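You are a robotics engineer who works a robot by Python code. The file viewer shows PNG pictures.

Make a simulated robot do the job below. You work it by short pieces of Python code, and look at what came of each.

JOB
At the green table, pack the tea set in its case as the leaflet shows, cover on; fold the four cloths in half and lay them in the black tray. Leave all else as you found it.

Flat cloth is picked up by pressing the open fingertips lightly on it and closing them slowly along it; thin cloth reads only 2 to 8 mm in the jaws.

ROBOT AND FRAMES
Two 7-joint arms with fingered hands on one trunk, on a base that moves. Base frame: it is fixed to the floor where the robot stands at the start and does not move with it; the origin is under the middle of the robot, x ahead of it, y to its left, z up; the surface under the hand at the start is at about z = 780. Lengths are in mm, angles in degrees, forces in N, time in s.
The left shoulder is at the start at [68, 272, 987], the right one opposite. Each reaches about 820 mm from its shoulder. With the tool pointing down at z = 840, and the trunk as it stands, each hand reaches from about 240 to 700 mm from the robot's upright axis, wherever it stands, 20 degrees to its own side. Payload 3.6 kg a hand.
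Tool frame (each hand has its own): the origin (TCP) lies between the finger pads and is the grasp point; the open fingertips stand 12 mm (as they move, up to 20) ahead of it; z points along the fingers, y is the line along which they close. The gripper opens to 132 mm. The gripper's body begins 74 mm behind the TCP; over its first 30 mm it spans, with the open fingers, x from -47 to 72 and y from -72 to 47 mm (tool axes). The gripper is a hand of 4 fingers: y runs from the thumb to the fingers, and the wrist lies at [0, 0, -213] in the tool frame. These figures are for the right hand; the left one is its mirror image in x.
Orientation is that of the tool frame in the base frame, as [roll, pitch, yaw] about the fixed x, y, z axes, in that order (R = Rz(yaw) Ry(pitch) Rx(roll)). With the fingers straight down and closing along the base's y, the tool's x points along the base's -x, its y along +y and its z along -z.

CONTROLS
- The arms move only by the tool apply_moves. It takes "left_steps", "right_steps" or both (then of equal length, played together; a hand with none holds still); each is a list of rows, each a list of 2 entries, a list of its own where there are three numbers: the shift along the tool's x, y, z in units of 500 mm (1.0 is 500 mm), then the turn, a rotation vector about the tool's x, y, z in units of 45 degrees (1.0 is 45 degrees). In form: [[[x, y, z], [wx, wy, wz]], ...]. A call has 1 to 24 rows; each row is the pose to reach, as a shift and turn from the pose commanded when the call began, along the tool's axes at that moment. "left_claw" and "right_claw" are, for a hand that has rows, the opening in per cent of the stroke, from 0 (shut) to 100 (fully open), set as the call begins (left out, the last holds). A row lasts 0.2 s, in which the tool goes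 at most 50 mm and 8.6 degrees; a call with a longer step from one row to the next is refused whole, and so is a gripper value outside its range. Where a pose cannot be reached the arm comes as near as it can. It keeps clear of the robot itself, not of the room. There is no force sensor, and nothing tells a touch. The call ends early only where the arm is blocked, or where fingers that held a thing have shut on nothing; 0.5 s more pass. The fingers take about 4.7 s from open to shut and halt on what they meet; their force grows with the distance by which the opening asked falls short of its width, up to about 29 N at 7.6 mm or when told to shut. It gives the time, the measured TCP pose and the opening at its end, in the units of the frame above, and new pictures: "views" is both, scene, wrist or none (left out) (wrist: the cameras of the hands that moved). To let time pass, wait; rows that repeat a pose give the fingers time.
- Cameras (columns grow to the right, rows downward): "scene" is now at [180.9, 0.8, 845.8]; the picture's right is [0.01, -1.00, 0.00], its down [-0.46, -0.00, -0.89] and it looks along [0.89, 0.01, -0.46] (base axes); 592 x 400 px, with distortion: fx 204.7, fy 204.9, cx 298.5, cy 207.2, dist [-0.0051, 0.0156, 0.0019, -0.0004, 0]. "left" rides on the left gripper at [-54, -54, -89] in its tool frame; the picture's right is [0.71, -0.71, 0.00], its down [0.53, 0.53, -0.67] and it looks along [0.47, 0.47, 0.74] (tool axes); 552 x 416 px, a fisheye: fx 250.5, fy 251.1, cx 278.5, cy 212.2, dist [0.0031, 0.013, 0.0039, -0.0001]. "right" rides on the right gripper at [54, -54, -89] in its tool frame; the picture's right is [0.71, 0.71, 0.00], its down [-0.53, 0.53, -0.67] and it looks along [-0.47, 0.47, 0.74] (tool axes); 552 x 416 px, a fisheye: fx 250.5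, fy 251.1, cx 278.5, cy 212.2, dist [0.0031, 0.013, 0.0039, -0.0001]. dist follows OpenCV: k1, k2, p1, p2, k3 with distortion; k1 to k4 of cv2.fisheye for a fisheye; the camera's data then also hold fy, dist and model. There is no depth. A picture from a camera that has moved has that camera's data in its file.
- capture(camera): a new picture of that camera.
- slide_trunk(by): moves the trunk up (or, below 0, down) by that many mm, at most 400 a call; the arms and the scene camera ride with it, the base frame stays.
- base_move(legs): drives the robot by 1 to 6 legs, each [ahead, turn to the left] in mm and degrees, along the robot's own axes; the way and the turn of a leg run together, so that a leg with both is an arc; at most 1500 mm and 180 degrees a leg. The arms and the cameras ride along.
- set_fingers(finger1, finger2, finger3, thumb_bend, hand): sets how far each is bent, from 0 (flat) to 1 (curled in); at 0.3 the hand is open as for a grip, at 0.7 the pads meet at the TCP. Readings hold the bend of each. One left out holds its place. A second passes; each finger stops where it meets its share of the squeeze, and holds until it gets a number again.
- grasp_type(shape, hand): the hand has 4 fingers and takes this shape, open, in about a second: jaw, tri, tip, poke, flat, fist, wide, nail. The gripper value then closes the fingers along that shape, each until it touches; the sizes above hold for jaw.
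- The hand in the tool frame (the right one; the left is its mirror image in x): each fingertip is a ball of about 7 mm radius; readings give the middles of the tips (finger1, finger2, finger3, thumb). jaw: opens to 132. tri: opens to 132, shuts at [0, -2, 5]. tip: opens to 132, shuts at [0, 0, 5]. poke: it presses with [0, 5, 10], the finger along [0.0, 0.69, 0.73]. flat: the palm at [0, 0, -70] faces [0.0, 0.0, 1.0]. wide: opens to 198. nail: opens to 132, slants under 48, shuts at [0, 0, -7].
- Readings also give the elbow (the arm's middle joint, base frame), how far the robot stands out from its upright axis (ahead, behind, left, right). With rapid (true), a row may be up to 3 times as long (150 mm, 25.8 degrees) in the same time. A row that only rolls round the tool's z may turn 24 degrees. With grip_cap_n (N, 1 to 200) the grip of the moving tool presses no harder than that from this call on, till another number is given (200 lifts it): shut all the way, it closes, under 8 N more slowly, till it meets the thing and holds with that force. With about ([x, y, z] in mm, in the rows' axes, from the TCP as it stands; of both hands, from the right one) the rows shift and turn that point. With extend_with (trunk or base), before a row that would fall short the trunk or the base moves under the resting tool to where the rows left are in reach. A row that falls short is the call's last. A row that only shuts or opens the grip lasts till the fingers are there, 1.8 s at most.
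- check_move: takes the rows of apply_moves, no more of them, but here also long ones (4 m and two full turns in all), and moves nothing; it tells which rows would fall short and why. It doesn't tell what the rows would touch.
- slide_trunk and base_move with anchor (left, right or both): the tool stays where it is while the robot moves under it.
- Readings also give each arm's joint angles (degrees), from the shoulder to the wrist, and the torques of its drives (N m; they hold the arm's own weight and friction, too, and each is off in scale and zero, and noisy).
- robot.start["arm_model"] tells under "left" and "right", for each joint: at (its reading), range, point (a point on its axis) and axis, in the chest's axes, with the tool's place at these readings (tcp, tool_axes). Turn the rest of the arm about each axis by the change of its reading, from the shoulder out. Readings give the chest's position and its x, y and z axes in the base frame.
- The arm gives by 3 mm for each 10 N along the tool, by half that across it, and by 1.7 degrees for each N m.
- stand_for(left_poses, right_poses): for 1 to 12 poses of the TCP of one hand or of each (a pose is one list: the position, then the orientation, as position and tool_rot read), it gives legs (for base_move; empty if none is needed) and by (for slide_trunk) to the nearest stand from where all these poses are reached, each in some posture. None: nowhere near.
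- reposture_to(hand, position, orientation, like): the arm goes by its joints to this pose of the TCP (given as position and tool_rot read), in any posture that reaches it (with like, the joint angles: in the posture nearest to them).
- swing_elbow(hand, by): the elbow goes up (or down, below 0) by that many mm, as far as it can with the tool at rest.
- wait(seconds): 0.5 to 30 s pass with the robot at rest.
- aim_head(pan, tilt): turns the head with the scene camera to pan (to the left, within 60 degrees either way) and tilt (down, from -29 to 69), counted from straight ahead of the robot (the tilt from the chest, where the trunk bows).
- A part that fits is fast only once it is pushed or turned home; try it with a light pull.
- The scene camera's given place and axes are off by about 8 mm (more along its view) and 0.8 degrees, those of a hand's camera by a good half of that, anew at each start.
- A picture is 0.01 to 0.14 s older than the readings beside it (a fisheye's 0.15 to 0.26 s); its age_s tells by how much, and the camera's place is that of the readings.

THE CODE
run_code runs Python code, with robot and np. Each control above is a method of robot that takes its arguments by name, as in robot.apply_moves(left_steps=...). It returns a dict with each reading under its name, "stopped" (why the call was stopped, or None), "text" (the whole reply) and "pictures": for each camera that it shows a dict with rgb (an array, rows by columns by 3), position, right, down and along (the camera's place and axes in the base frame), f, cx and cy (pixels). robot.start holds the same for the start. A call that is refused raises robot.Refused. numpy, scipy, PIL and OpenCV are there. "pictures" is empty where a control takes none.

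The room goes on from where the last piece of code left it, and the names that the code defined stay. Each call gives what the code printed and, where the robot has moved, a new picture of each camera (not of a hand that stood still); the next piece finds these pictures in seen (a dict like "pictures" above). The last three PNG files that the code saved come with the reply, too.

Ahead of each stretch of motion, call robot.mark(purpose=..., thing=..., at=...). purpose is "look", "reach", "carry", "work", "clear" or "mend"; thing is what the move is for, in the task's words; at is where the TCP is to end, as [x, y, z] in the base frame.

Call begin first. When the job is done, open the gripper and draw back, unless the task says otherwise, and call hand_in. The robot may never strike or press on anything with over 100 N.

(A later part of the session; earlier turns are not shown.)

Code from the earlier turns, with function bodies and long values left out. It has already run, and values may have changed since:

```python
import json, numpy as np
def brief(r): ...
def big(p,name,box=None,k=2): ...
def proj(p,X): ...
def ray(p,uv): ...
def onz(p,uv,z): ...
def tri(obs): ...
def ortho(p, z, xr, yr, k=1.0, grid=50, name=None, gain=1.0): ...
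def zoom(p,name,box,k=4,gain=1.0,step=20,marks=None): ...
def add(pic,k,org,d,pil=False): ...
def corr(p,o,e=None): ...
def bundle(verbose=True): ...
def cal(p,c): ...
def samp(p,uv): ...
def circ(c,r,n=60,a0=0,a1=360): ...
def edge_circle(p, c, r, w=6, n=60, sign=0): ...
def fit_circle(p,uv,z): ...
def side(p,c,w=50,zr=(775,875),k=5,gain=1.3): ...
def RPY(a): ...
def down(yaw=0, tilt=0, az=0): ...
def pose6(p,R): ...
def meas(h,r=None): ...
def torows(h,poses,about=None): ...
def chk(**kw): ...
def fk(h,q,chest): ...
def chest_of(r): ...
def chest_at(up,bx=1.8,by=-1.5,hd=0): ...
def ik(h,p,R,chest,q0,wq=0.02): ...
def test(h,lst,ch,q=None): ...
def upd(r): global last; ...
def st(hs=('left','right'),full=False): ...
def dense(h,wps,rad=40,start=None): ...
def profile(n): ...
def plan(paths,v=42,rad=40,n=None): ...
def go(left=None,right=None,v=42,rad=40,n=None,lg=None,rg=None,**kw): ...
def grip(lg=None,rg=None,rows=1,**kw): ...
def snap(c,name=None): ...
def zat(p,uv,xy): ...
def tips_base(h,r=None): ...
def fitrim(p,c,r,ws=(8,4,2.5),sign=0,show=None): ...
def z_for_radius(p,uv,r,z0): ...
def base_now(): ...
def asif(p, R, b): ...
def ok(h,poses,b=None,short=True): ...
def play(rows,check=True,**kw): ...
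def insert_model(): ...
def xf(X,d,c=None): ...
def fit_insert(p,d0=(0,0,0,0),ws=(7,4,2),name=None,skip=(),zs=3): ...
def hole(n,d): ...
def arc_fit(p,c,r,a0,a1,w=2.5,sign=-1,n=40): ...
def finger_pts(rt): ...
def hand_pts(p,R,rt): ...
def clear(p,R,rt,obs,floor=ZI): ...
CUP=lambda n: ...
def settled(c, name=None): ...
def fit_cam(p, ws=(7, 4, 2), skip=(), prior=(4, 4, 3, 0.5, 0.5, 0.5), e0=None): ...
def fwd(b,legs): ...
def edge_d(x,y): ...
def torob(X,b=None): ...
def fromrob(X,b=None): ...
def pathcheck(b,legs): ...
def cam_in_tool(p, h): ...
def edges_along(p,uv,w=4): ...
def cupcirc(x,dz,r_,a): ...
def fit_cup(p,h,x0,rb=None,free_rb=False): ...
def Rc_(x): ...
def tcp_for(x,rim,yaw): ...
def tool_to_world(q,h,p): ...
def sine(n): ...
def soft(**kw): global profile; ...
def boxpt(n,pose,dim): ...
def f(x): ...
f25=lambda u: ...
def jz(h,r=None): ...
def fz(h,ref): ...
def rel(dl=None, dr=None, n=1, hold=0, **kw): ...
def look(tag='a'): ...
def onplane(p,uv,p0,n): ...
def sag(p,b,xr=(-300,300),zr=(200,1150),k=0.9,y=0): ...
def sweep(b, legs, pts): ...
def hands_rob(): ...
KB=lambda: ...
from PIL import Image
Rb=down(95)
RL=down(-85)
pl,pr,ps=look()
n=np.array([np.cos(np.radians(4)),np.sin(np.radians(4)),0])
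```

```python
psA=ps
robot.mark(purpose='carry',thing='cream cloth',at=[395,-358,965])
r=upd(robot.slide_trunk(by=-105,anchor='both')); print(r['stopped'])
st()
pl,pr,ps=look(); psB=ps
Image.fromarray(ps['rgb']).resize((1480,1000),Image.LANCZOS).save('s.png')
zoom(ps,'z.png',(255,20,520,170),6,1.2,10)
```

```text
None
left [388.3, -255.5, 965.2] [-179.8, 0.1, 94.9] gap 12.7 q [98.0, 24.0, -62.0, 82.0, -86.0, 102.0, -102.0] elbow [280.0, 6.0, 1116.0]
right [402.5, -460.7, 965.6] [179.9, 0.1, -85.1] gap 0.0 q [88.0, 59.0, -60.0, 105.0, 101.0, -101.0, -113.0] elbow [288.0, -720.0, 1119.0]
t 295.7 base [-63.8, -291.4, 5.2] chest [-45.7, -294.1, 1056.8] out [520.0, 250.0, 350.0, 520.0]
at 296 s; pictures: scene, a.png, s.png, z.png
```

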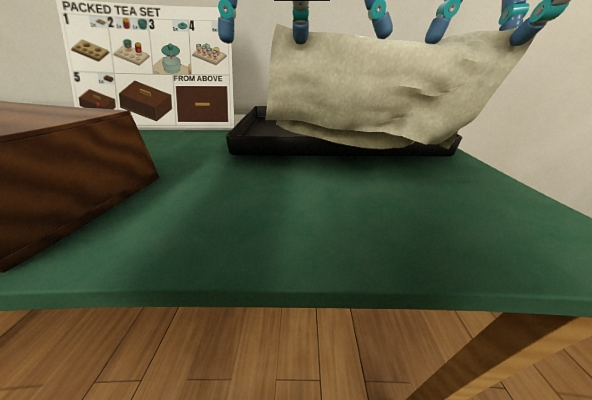

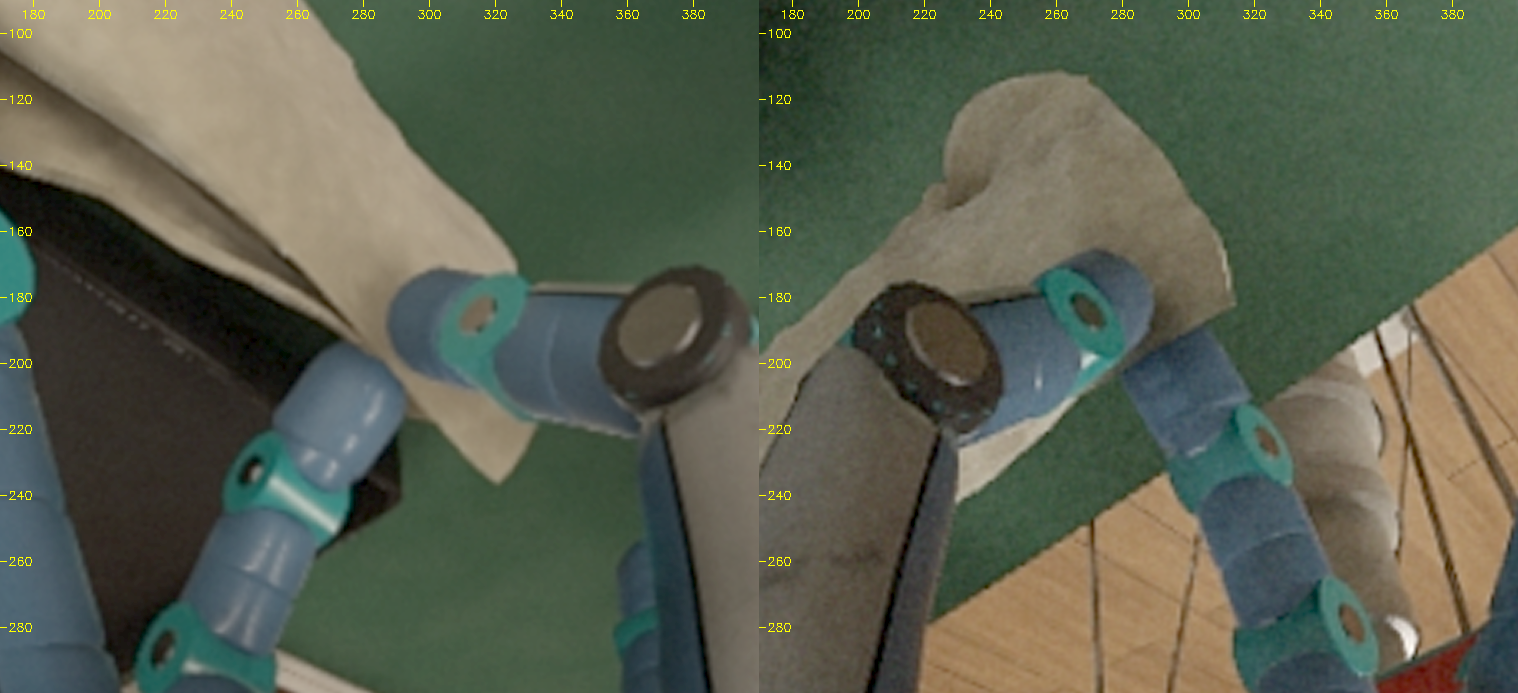

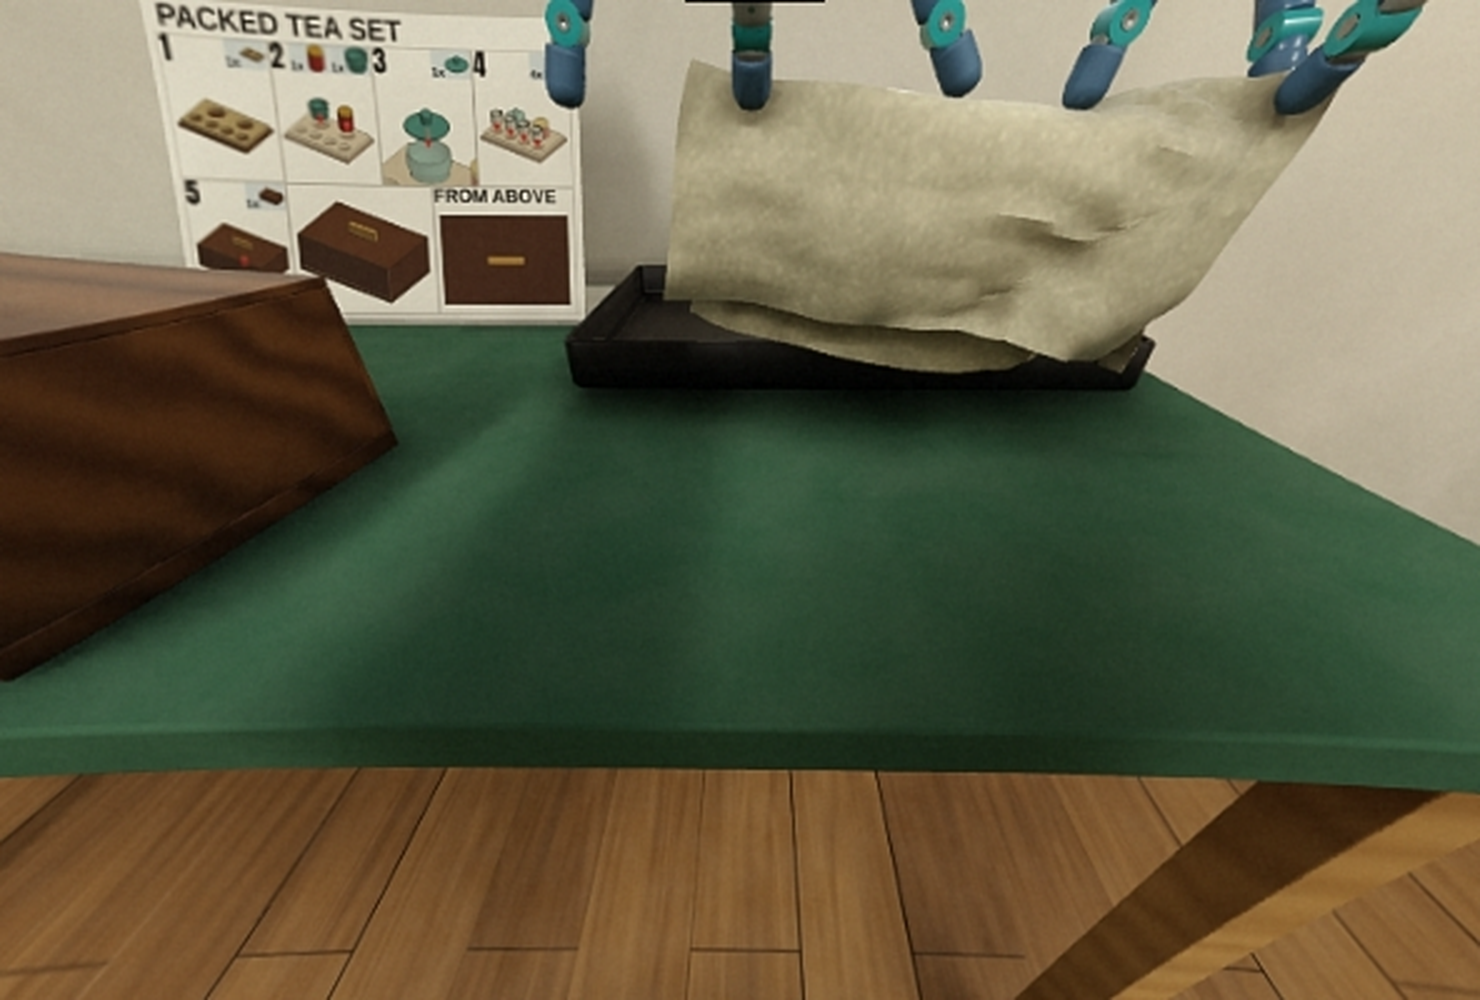

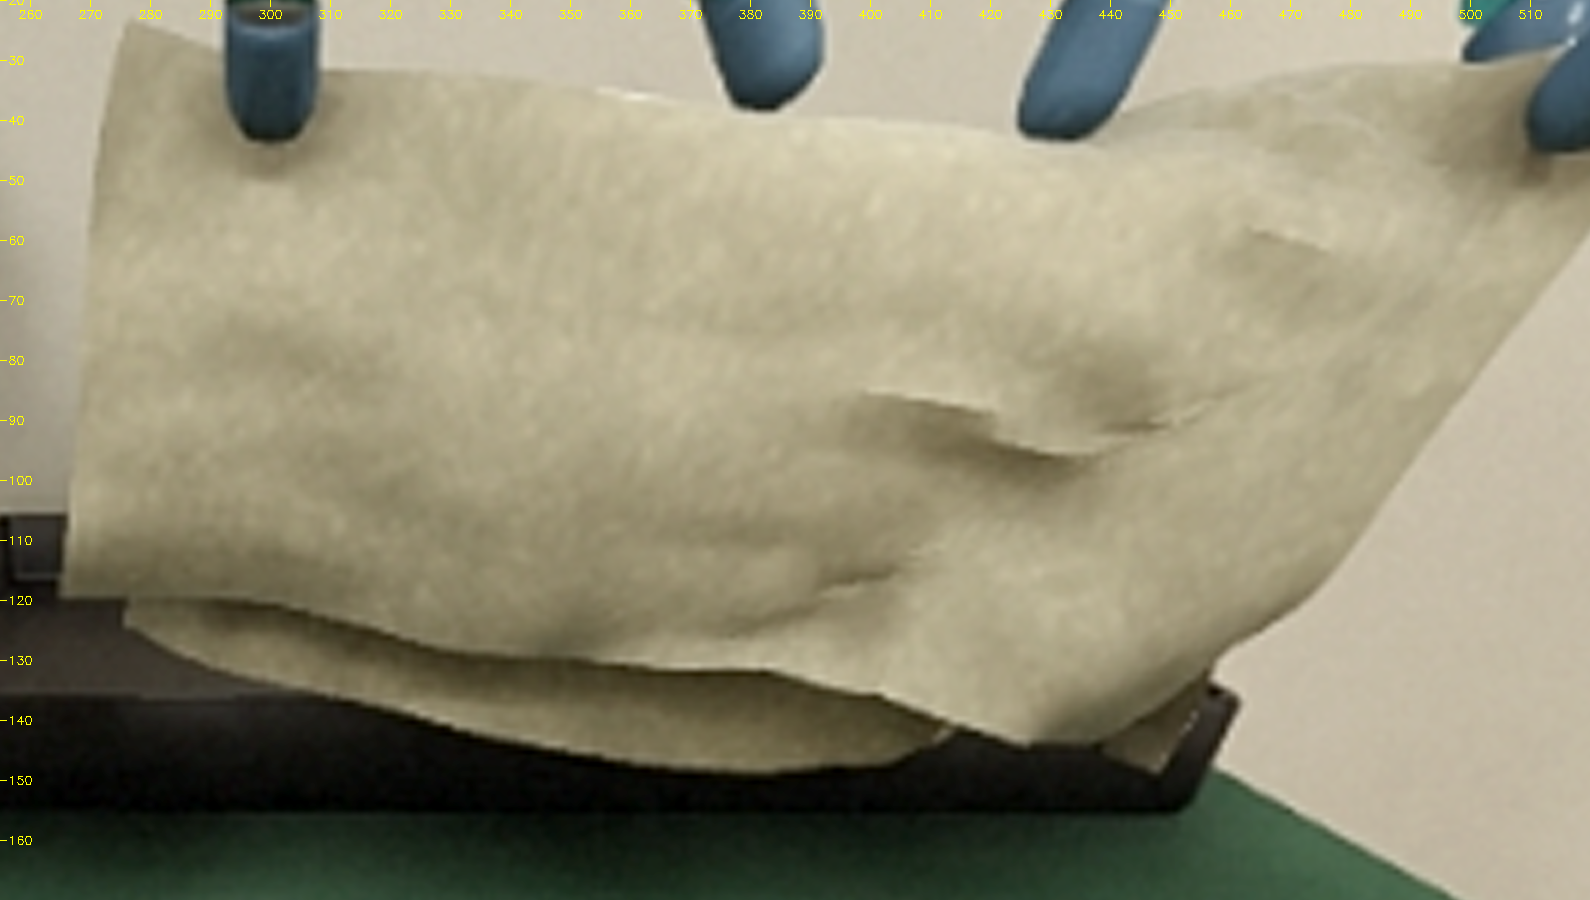

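```python
for nm,a,b in [('top',(280.5,136),(276,24)),('C1',(272.3,191.5),(265,119.3)),('C2',(279,193),(275.7,124)),('A1',(398.5,214),(426,144.2)),('A2',(420,211),(448,149)),('kink',(437,197),(474,119)),('mid',(366,203),(383,131.7)),('farlow',(366,211.3),(381,148.7))]:
    X,e=tri([(psA,a),(psB,b)]); print(nm,np.round(X),e)
```

```text
top [ 379. -230.  970.] [array([ 0.4, -0. ]), array([-0.6, -0. ])]
C1 [ 385. -210.  880.] [array([-0.4,  0. ]), array([ 0.5, -0. ])]
C2 [ 395. -220.  872.] [array([ 0.4, -0. ]), array([-0.5,  0. ])]
A1 [ 374. -409.  859.] [array([0.4, 0.1]), array([-0.6, -0.1])]
A2 [ 411. -460.  841.] [array([-0., -0.]), array([0.1, 0. ])]
kink [ 388. -460.  885.] [array([-0.6, -0.2]), array([0.9, 0.1])]
mid [ 384. -359.  869.] [array([-0.1, -0. ]), array([0.2, 0. ])]
farlow [ 399. -366.  842.] [array([-0.3, -0.1]), array([0.3, 0. ])]
at 296 s; pictures: none, as the robot has not moved
```

```python
robot.mark(purpose='mend',thing='cream cloth',at=[395,-358,965])
xs=[-35,5,-35,5,0,0,0,0]
a={}
for h,dy in (('left',2.5),('right',-2.5)):
    R=meas(h)[1]; a[h+'_steps']=[[(R.inv().apply([x,dy,0])/500).tolist(),[0,0,0]] for x in xs]
r=upd(robot.apply_moves(**a)); print(r['stopped'])
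st()
pl,pr,ps=look()
zoom(ps,'z.png',(255,20,540,170),6,1.2,10)
print(proj(pr,np.array([411,-460,841.])))
```

```text
None
left [387.5, -253.3, 965.8] [-180.0, 0.1, 94.9] gap 12.5 q [100.0, 26.0, -64.0, 82.0, -83.0, 100.0, -102.0] elbow [278.0, 10.0, 1126.0]
right [401.3, -463.1, 966.0] [179.9, 0.2, -85.1] gap 0.0 q [88.0, 59.0, -59.0, 106.0, 100.0, -102.0, -113.0] elbow [287.0, -722.0, 1117.0]
t 297.8 base [-63.8, -291.4, 5.2] chest [-46.4, -294.1, 1057.1] out [520.0, 250.0, 350.0, 520.0]
[273.40437264 105.51698454]
at 298 s; pictures: scene, a.png, z.png
```

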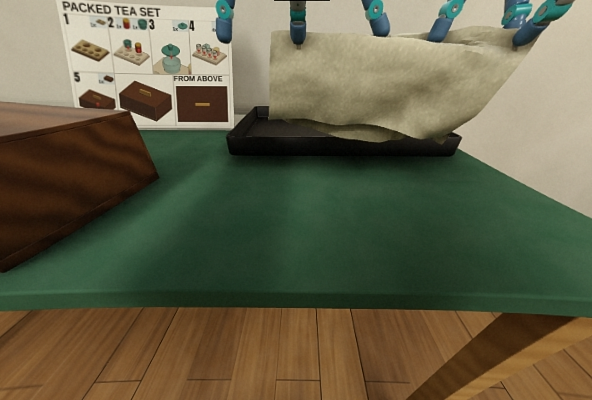

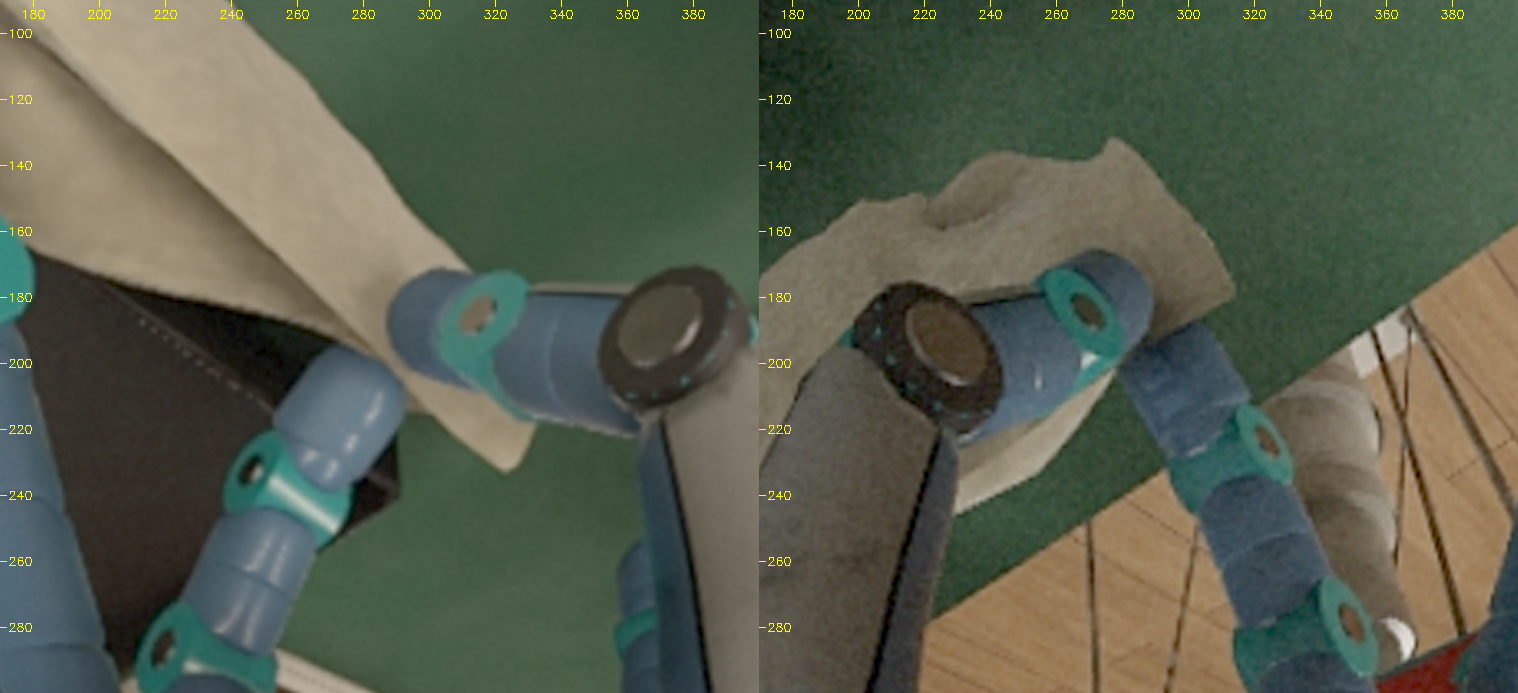

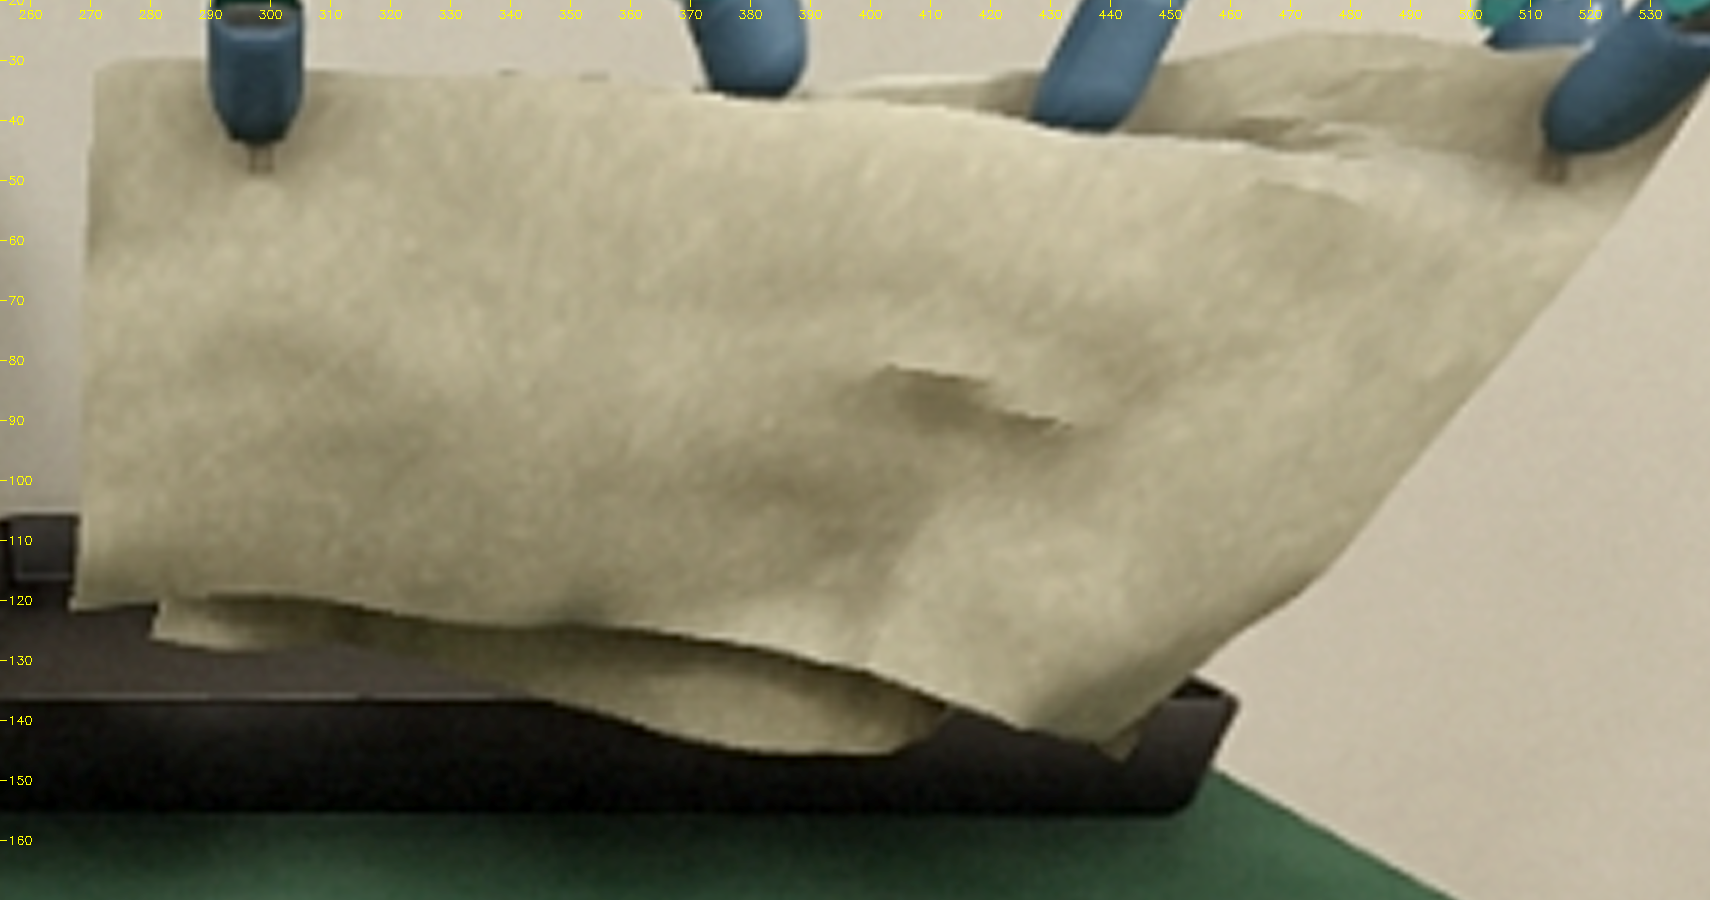

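```python
b=base_now(); legs=[[122,0]]
print(b,pathcheck(b,legs),sweep(b,legs,hands_rob()),fwd(b,legs)[-1])
robot.mark(purpose='carry',thing='cream cloth',at=[516,-347,965])
r=upd(robot.base_move(legs=legs)); print(r['stopped'])
r=upd(robot.aim_head(pan=0,tilt=18))
st()
pl,pr,ps=look()
TR=np.array([(500,-99,822),(540,-551,822),(845,-521,822),(815,-72,822)],float)
def outline(Q,n=12): return np.vstack([np.linspace(Q[i],Q[(i+1)%len(Q)],n,endpoint=False) for i in range(len(Q))])
zoom(ps,'s.png',(120,60,520,300),4,1.5,20,marks=proj(ps,outline(TR)))
ortho(pl,822,(450,900),(-600,-30),k=2.4,name='ol.png',gain=3)
ortho(pr,822,(450,900),(-600,-30),k=2.4,name='or.png',gain=3)
print(edge_d(*base_now()[:2]))
```

```text
[ -63.8 -291.4    5.2] ([[58.0, -280.0, 5.0]], 'leg clearance', 70, 'min edge d', 155) 207 [  57.69789663 -280.34282522    5.2       ]
None
left [510.1, -243.2, 965.3] [180.0, 0.1, 94.8] gap 12.5 q [100.0, 26.0, -64.0, 82.0, -83.0, 100.0, -102.0] elbow [401.0, 20.0, 1126.0]
right [523.5, -452.9, 965.5] [179.9, 0.2, -85.2] gap 0.0 q [88.0, 59.0, -59.0, 106.0, 100.0, -102.0, -113.0] elbow [408.0, -712.0, 1117.0]
t 301.6 base [60.2, -283.8, 5.2] chest [76.2, -283.2, 1057.1] out [520.0, 260.0, 350.0, 520.0]
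153.09154790459883
at 302 s; pictures: scene, right, left, s.png, ol.png, or.png
```

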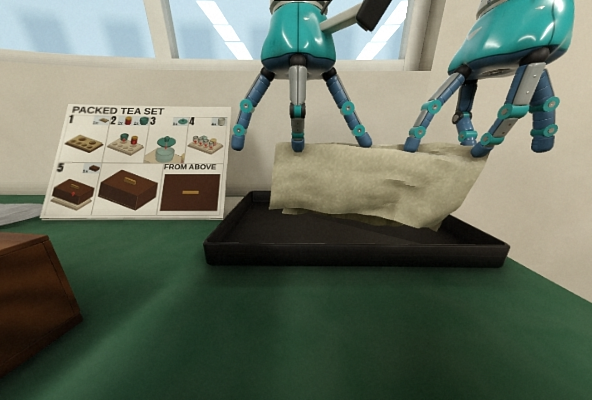

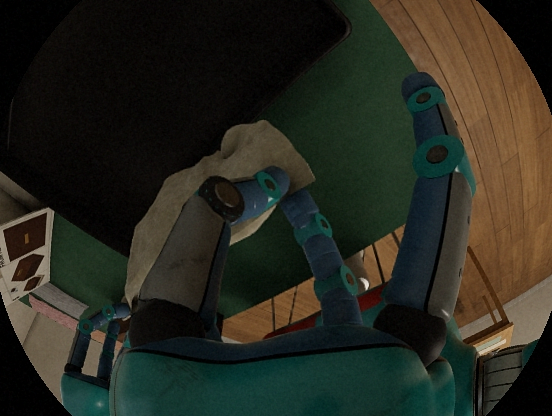

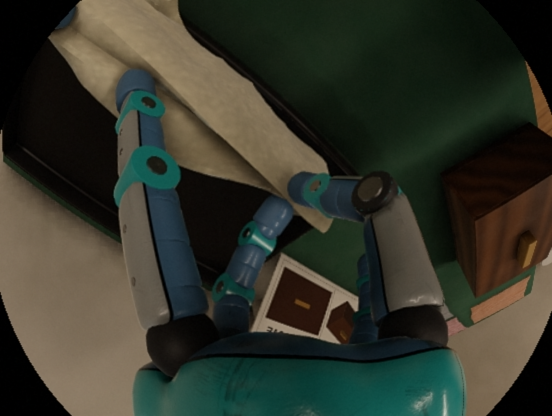

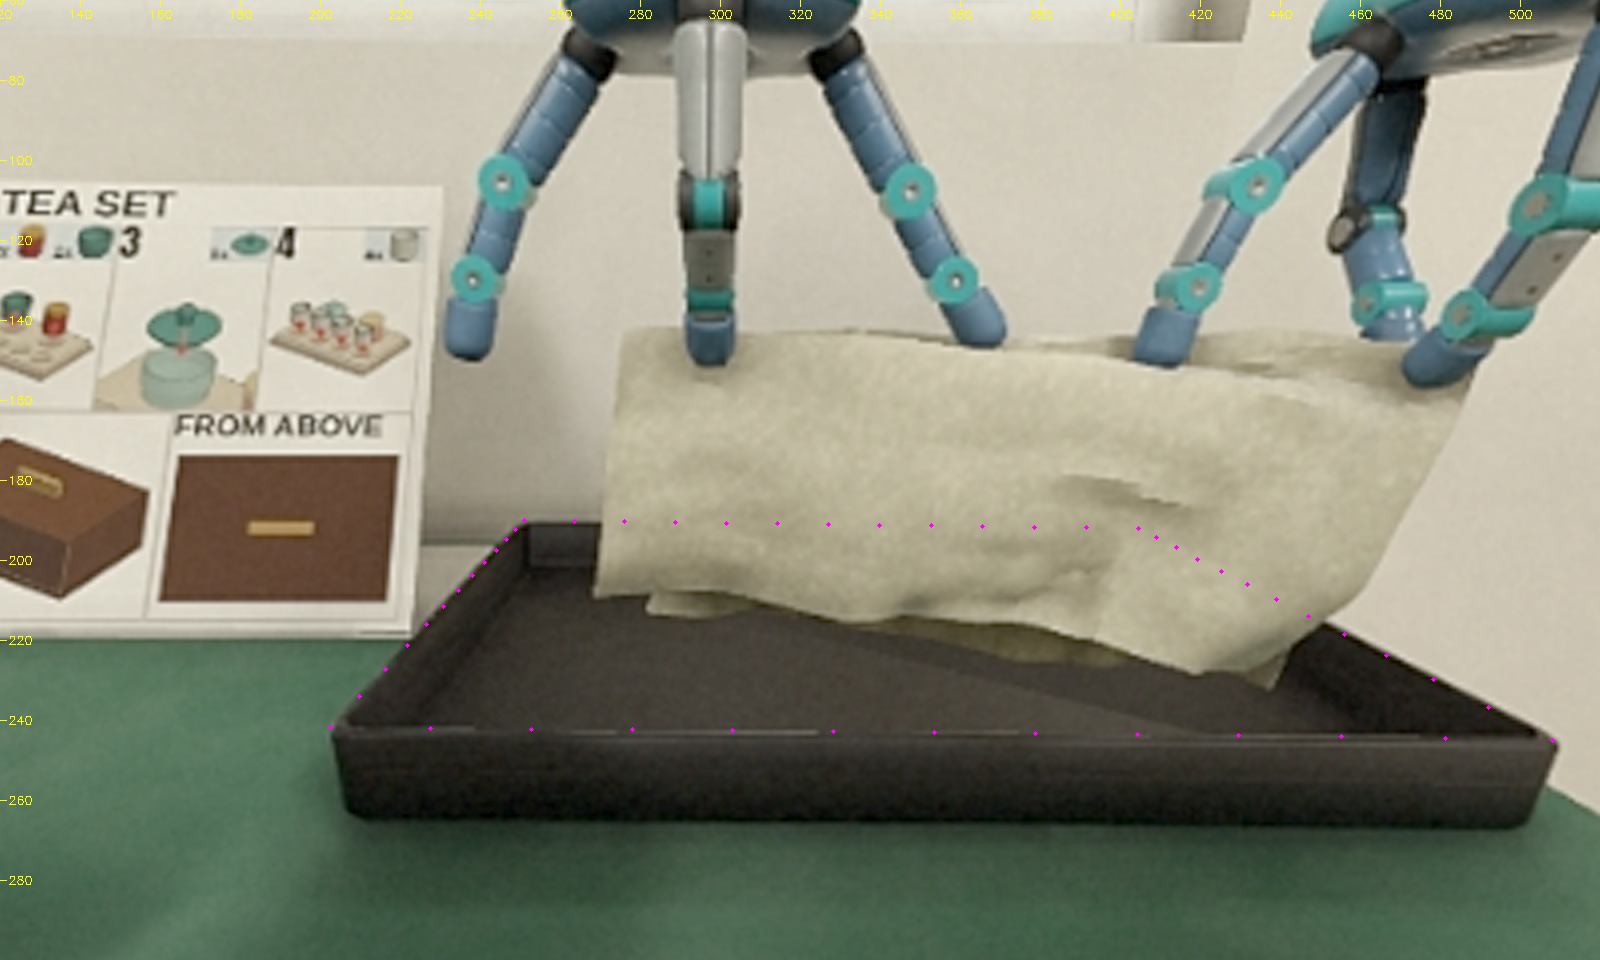

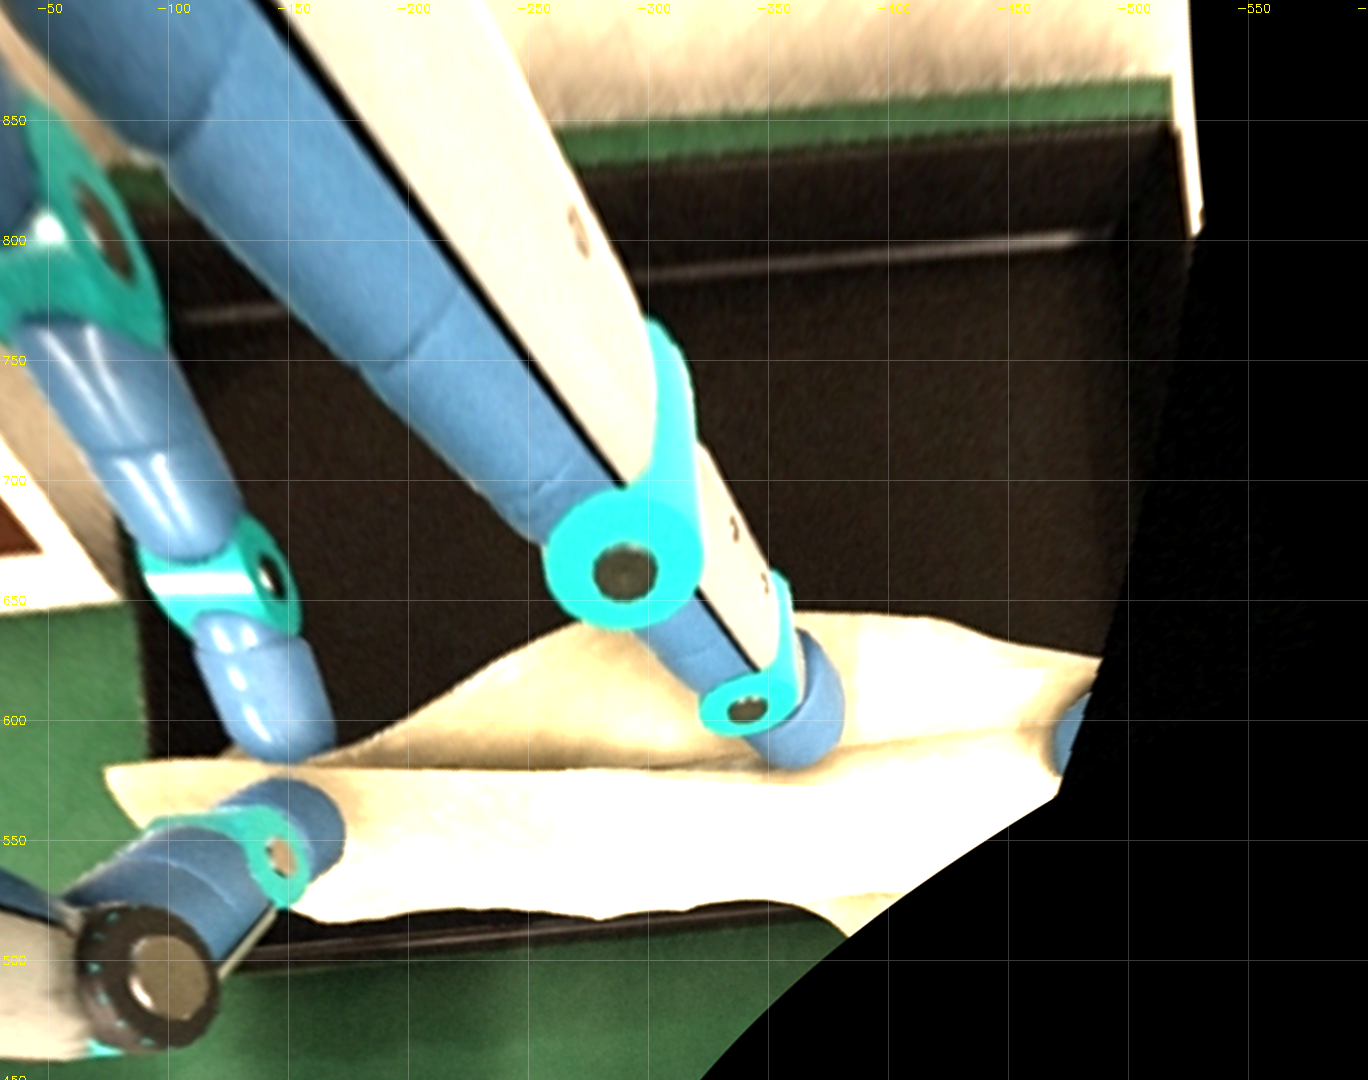

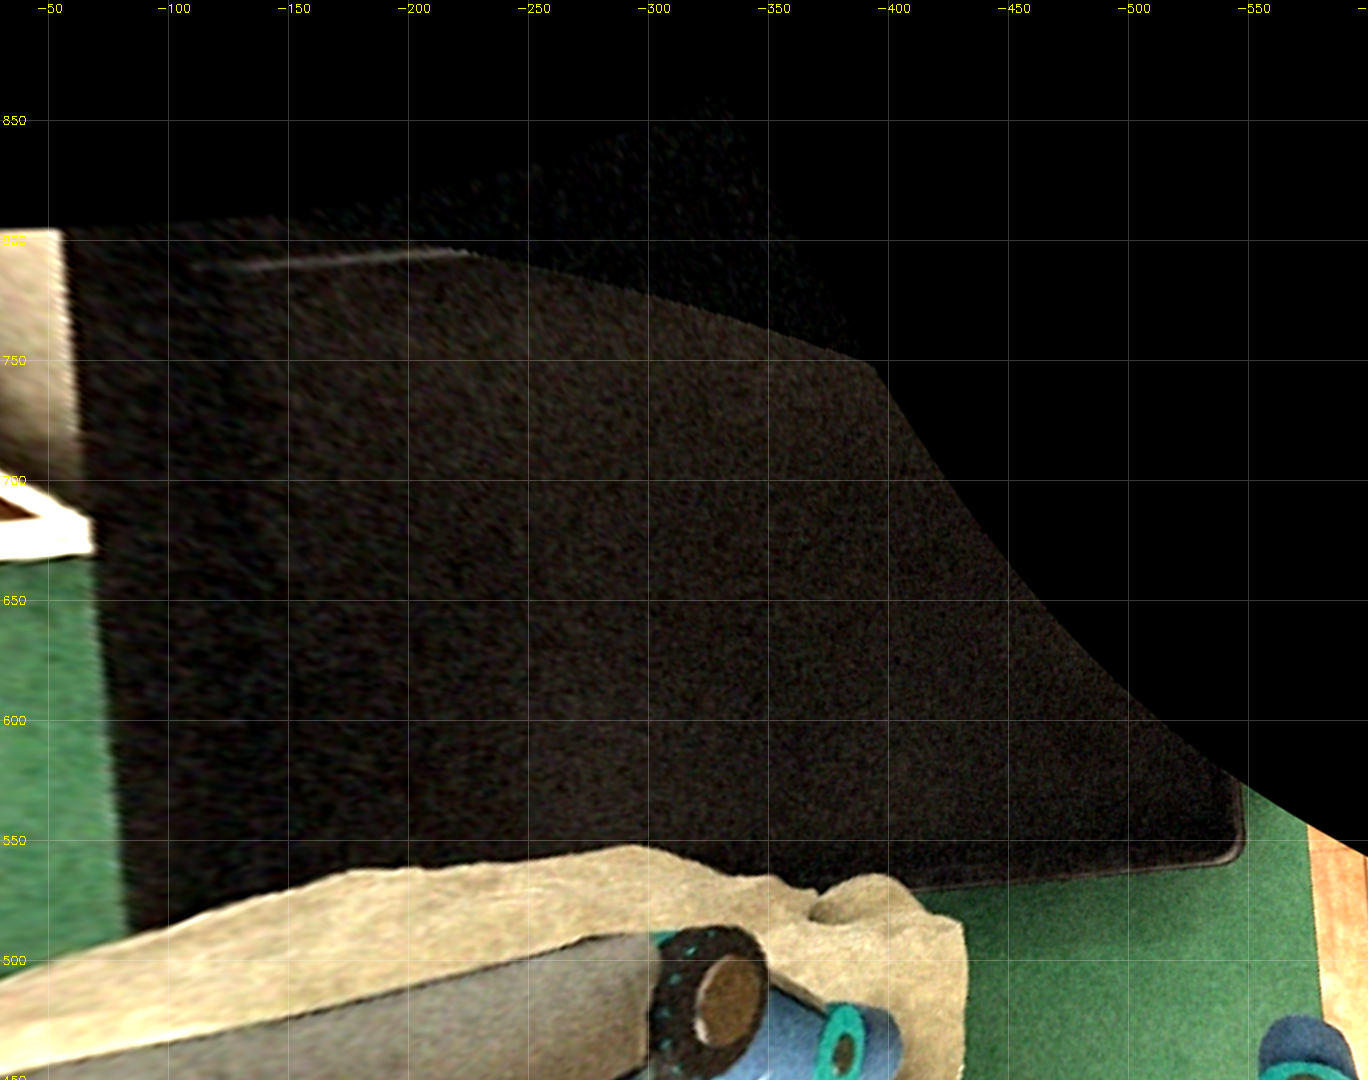

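```python
TC=np.array([676.,-311.]); TY=5.0
eu=np.array([np.cos(np.radians(TY)),np.sin(np.radians(TY)),0]); ev=np.array([-eu[1],eu[0],0])
def tp(u,v,z): return np.array([TC[0],TC[1],z])+u*eu+v*ev
def tuv(p): d=np.array(p,float)[:2]-TC; return np.round([d@eu[:2],d@ev[:2]],1)
def two(ws,half,v0=0):
    L=[(tp(u,v0+half,z),down(TY-90,t,TY)) for u,z,t in ws]; R=[(tp(u,v0-half,z),down(TY+90,t,TY)) for u,z,t in ws]
    return L,R
half=np.linalg.norm(meas('left')[0]-meas('right')[0])/2; print(half,tuv(meas('left')[0]),tuv(meas('right')[0]))
L1,R1=two([(20,965,28),(122,930,45)],half)
L2,R2=two([(112,905,43),(8,814,20)],half)
print(ok('left',L1+L2)); print(ok('right',R1+R2))
```

```text
105.06389722449858 [-159.4   82. ] [-164.3 -128.1]
every row is in reach
every row is in reach
at 303 s; pictures: scene
```

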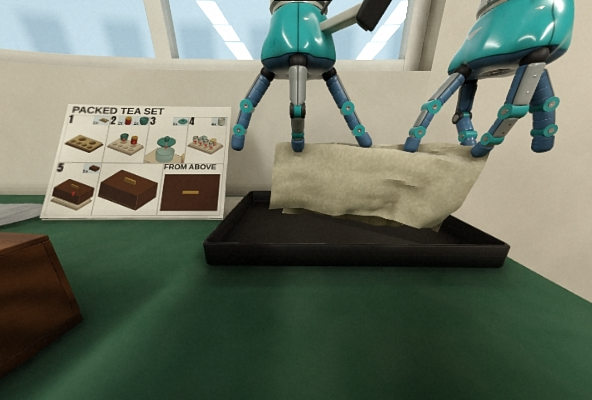

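```python
robot.mark(purpose='carry',thing='cream cloth',at=tp(8,0,814).round().tolist())
soft(left=L1,right=R1,v=26,hold=2)
st()
pl,pr,ps=look()
zoom(ps,'s.png',(180,90,520,280),4.5,1.5,20)
```

```text
left [788.6, -195.2, 930.8] [135.0, -0.1, 95.2] gap 12.3 q [98.0, 13.0, -79.0, 41.0, -120.0, 59.0, -122.0] elbow [403.0, -39.0, 1091.0]
right [806.5, -404.3, 929.4] [-135.2, -0.1, -84.8] gap 0.0 q [86.0, 39.0, -68.0, 66.0, 53.0, -62.0, -128.0] elbow [447.0, -618.0, 1071.0]
t 307.3 base [60.2, -283.8, 5.2] chest [75.9, -283.0, 1059.3] out [750.0, 260.0, 350.0, 440.0]
at 308 s; pictures: scene, right, left, a.png, s.png
```

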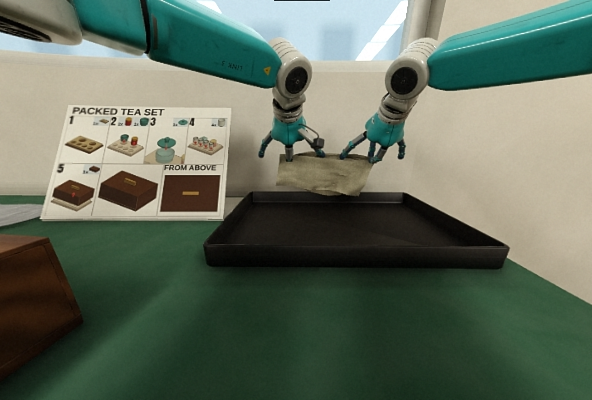

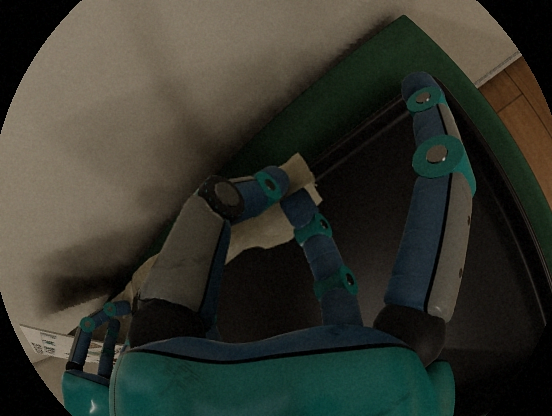

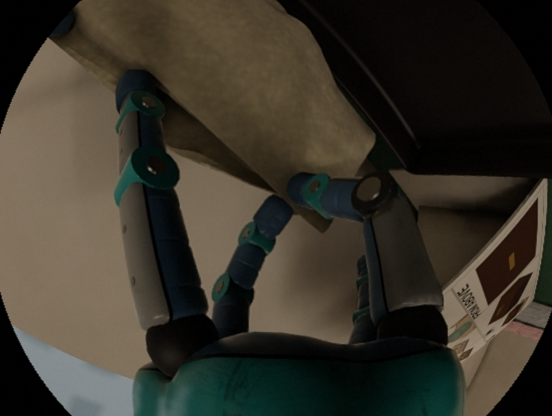

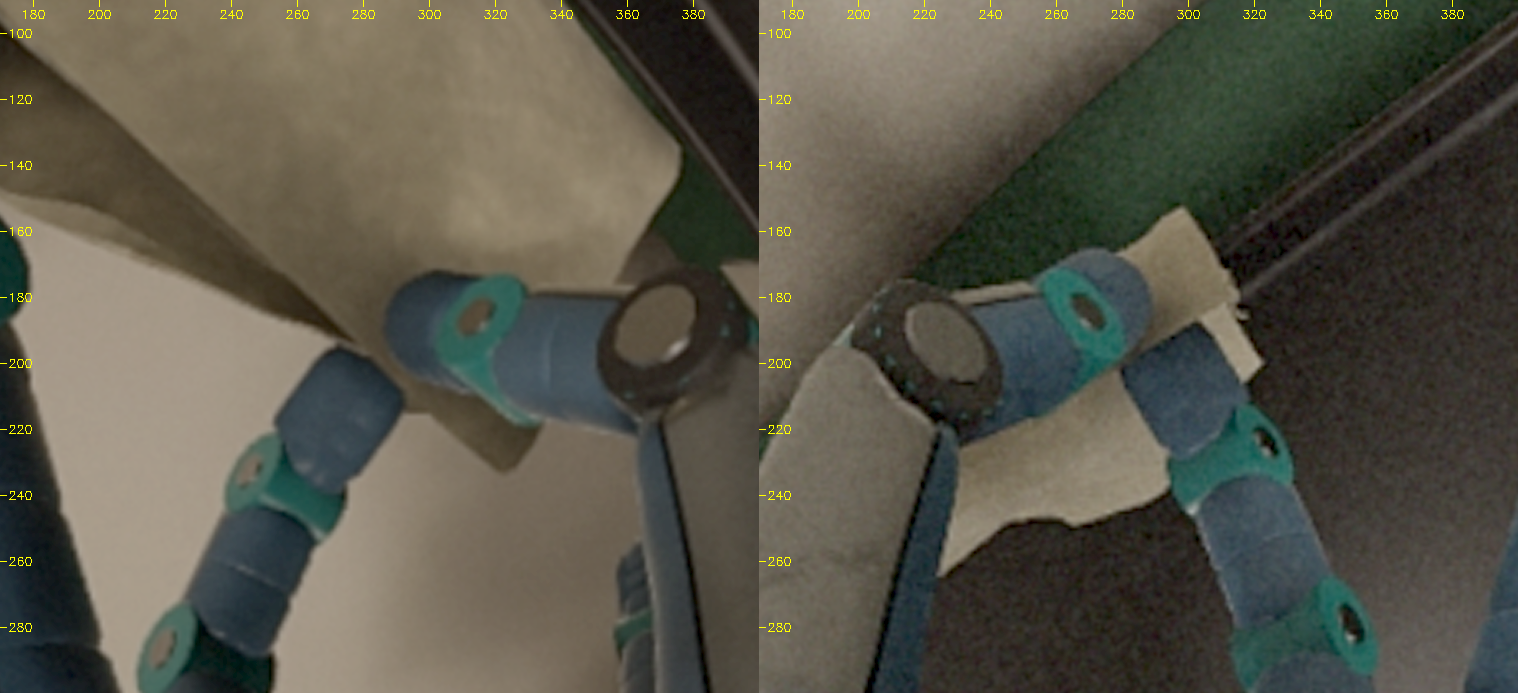

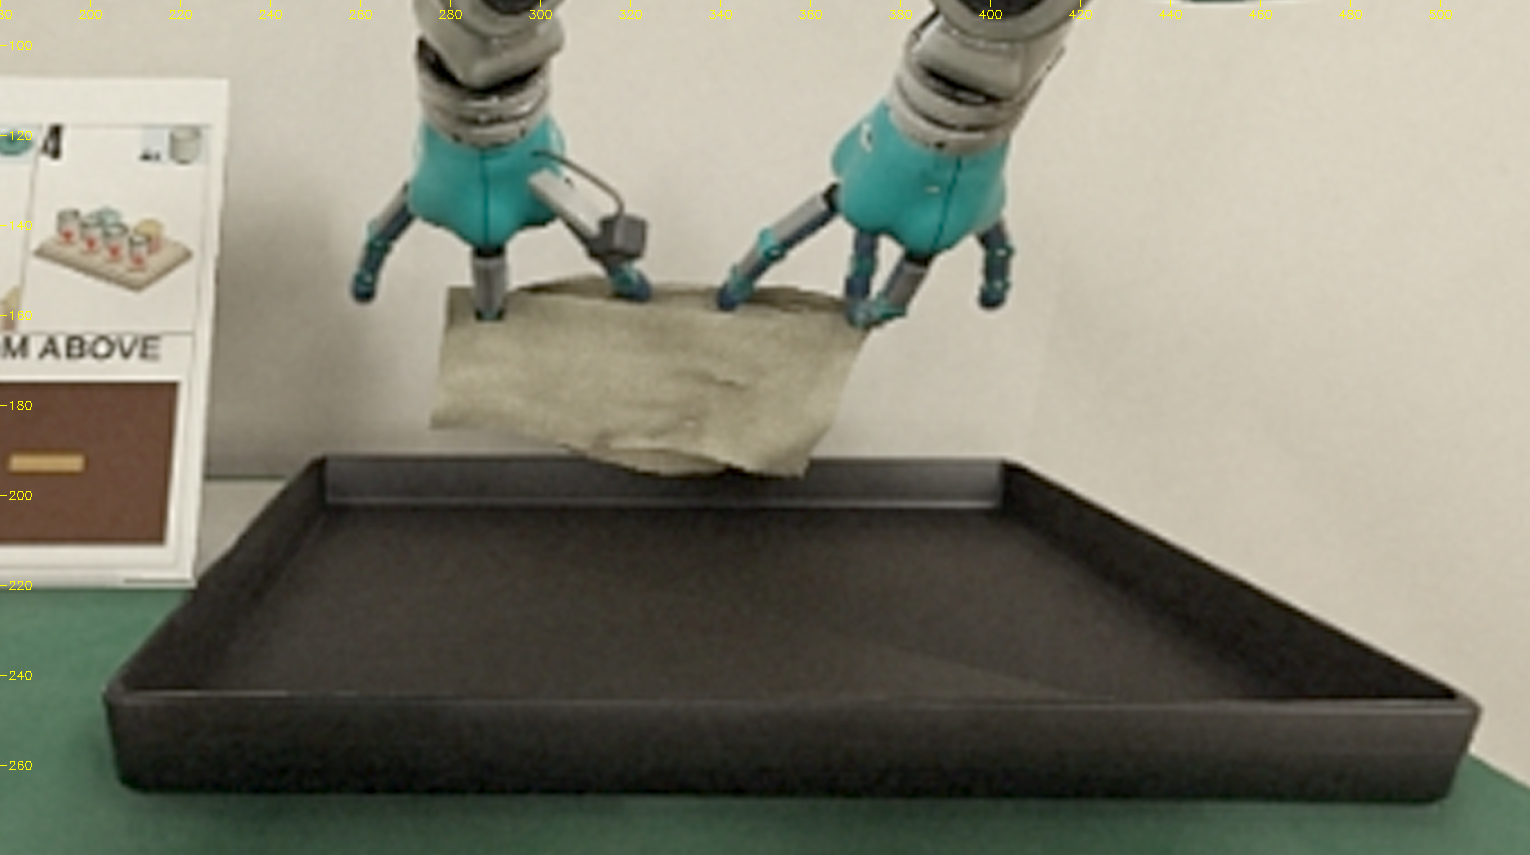

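```python
L2,R2=two([(104,912,42),(4,814,20)],half)
soft(left=L2,right=R2,v=18,rad=15,hold=2)
st()
pl,pr,ps=look()
zoom(ps,'s.png',(180,90,520,280),4.5,1.5,20)
a=ortho(pl,795,(560,860),(-500,-130),k=2.5,gain=1.8); b=ortho(pr,795,(560,860),(-500,-130),k=2.5,gain=1.8)
Image.fromarray(np.hstack([a,b])).save('o.png')
```

```text
left [671.3, -206.0, 814.0] [160.0, 0.3, 94.7] gap 12.3 q [89.0, 18.0, -77.0, 60.0, -109.0, 74.0, -118.0] elbow [404.0, 2.0, 1047.0]
right [689.4, -415.4, 814.3] [-159.7, 0.1, -84.9] gap 0.0 q [78.0, 43.0, -70.0, 80.0, 68.0, -75.0, -125.0] elbow [437.0, -650.0, 1035.0]
t 310.9 base [60.2, -283.8, 5.2] chest [76.2, -283.0, 1056.6] out [650.0, 260.0, 350.0, 460.0]
at 312 s; pictures: scene, right, left, a.png, s.png, o.png
```

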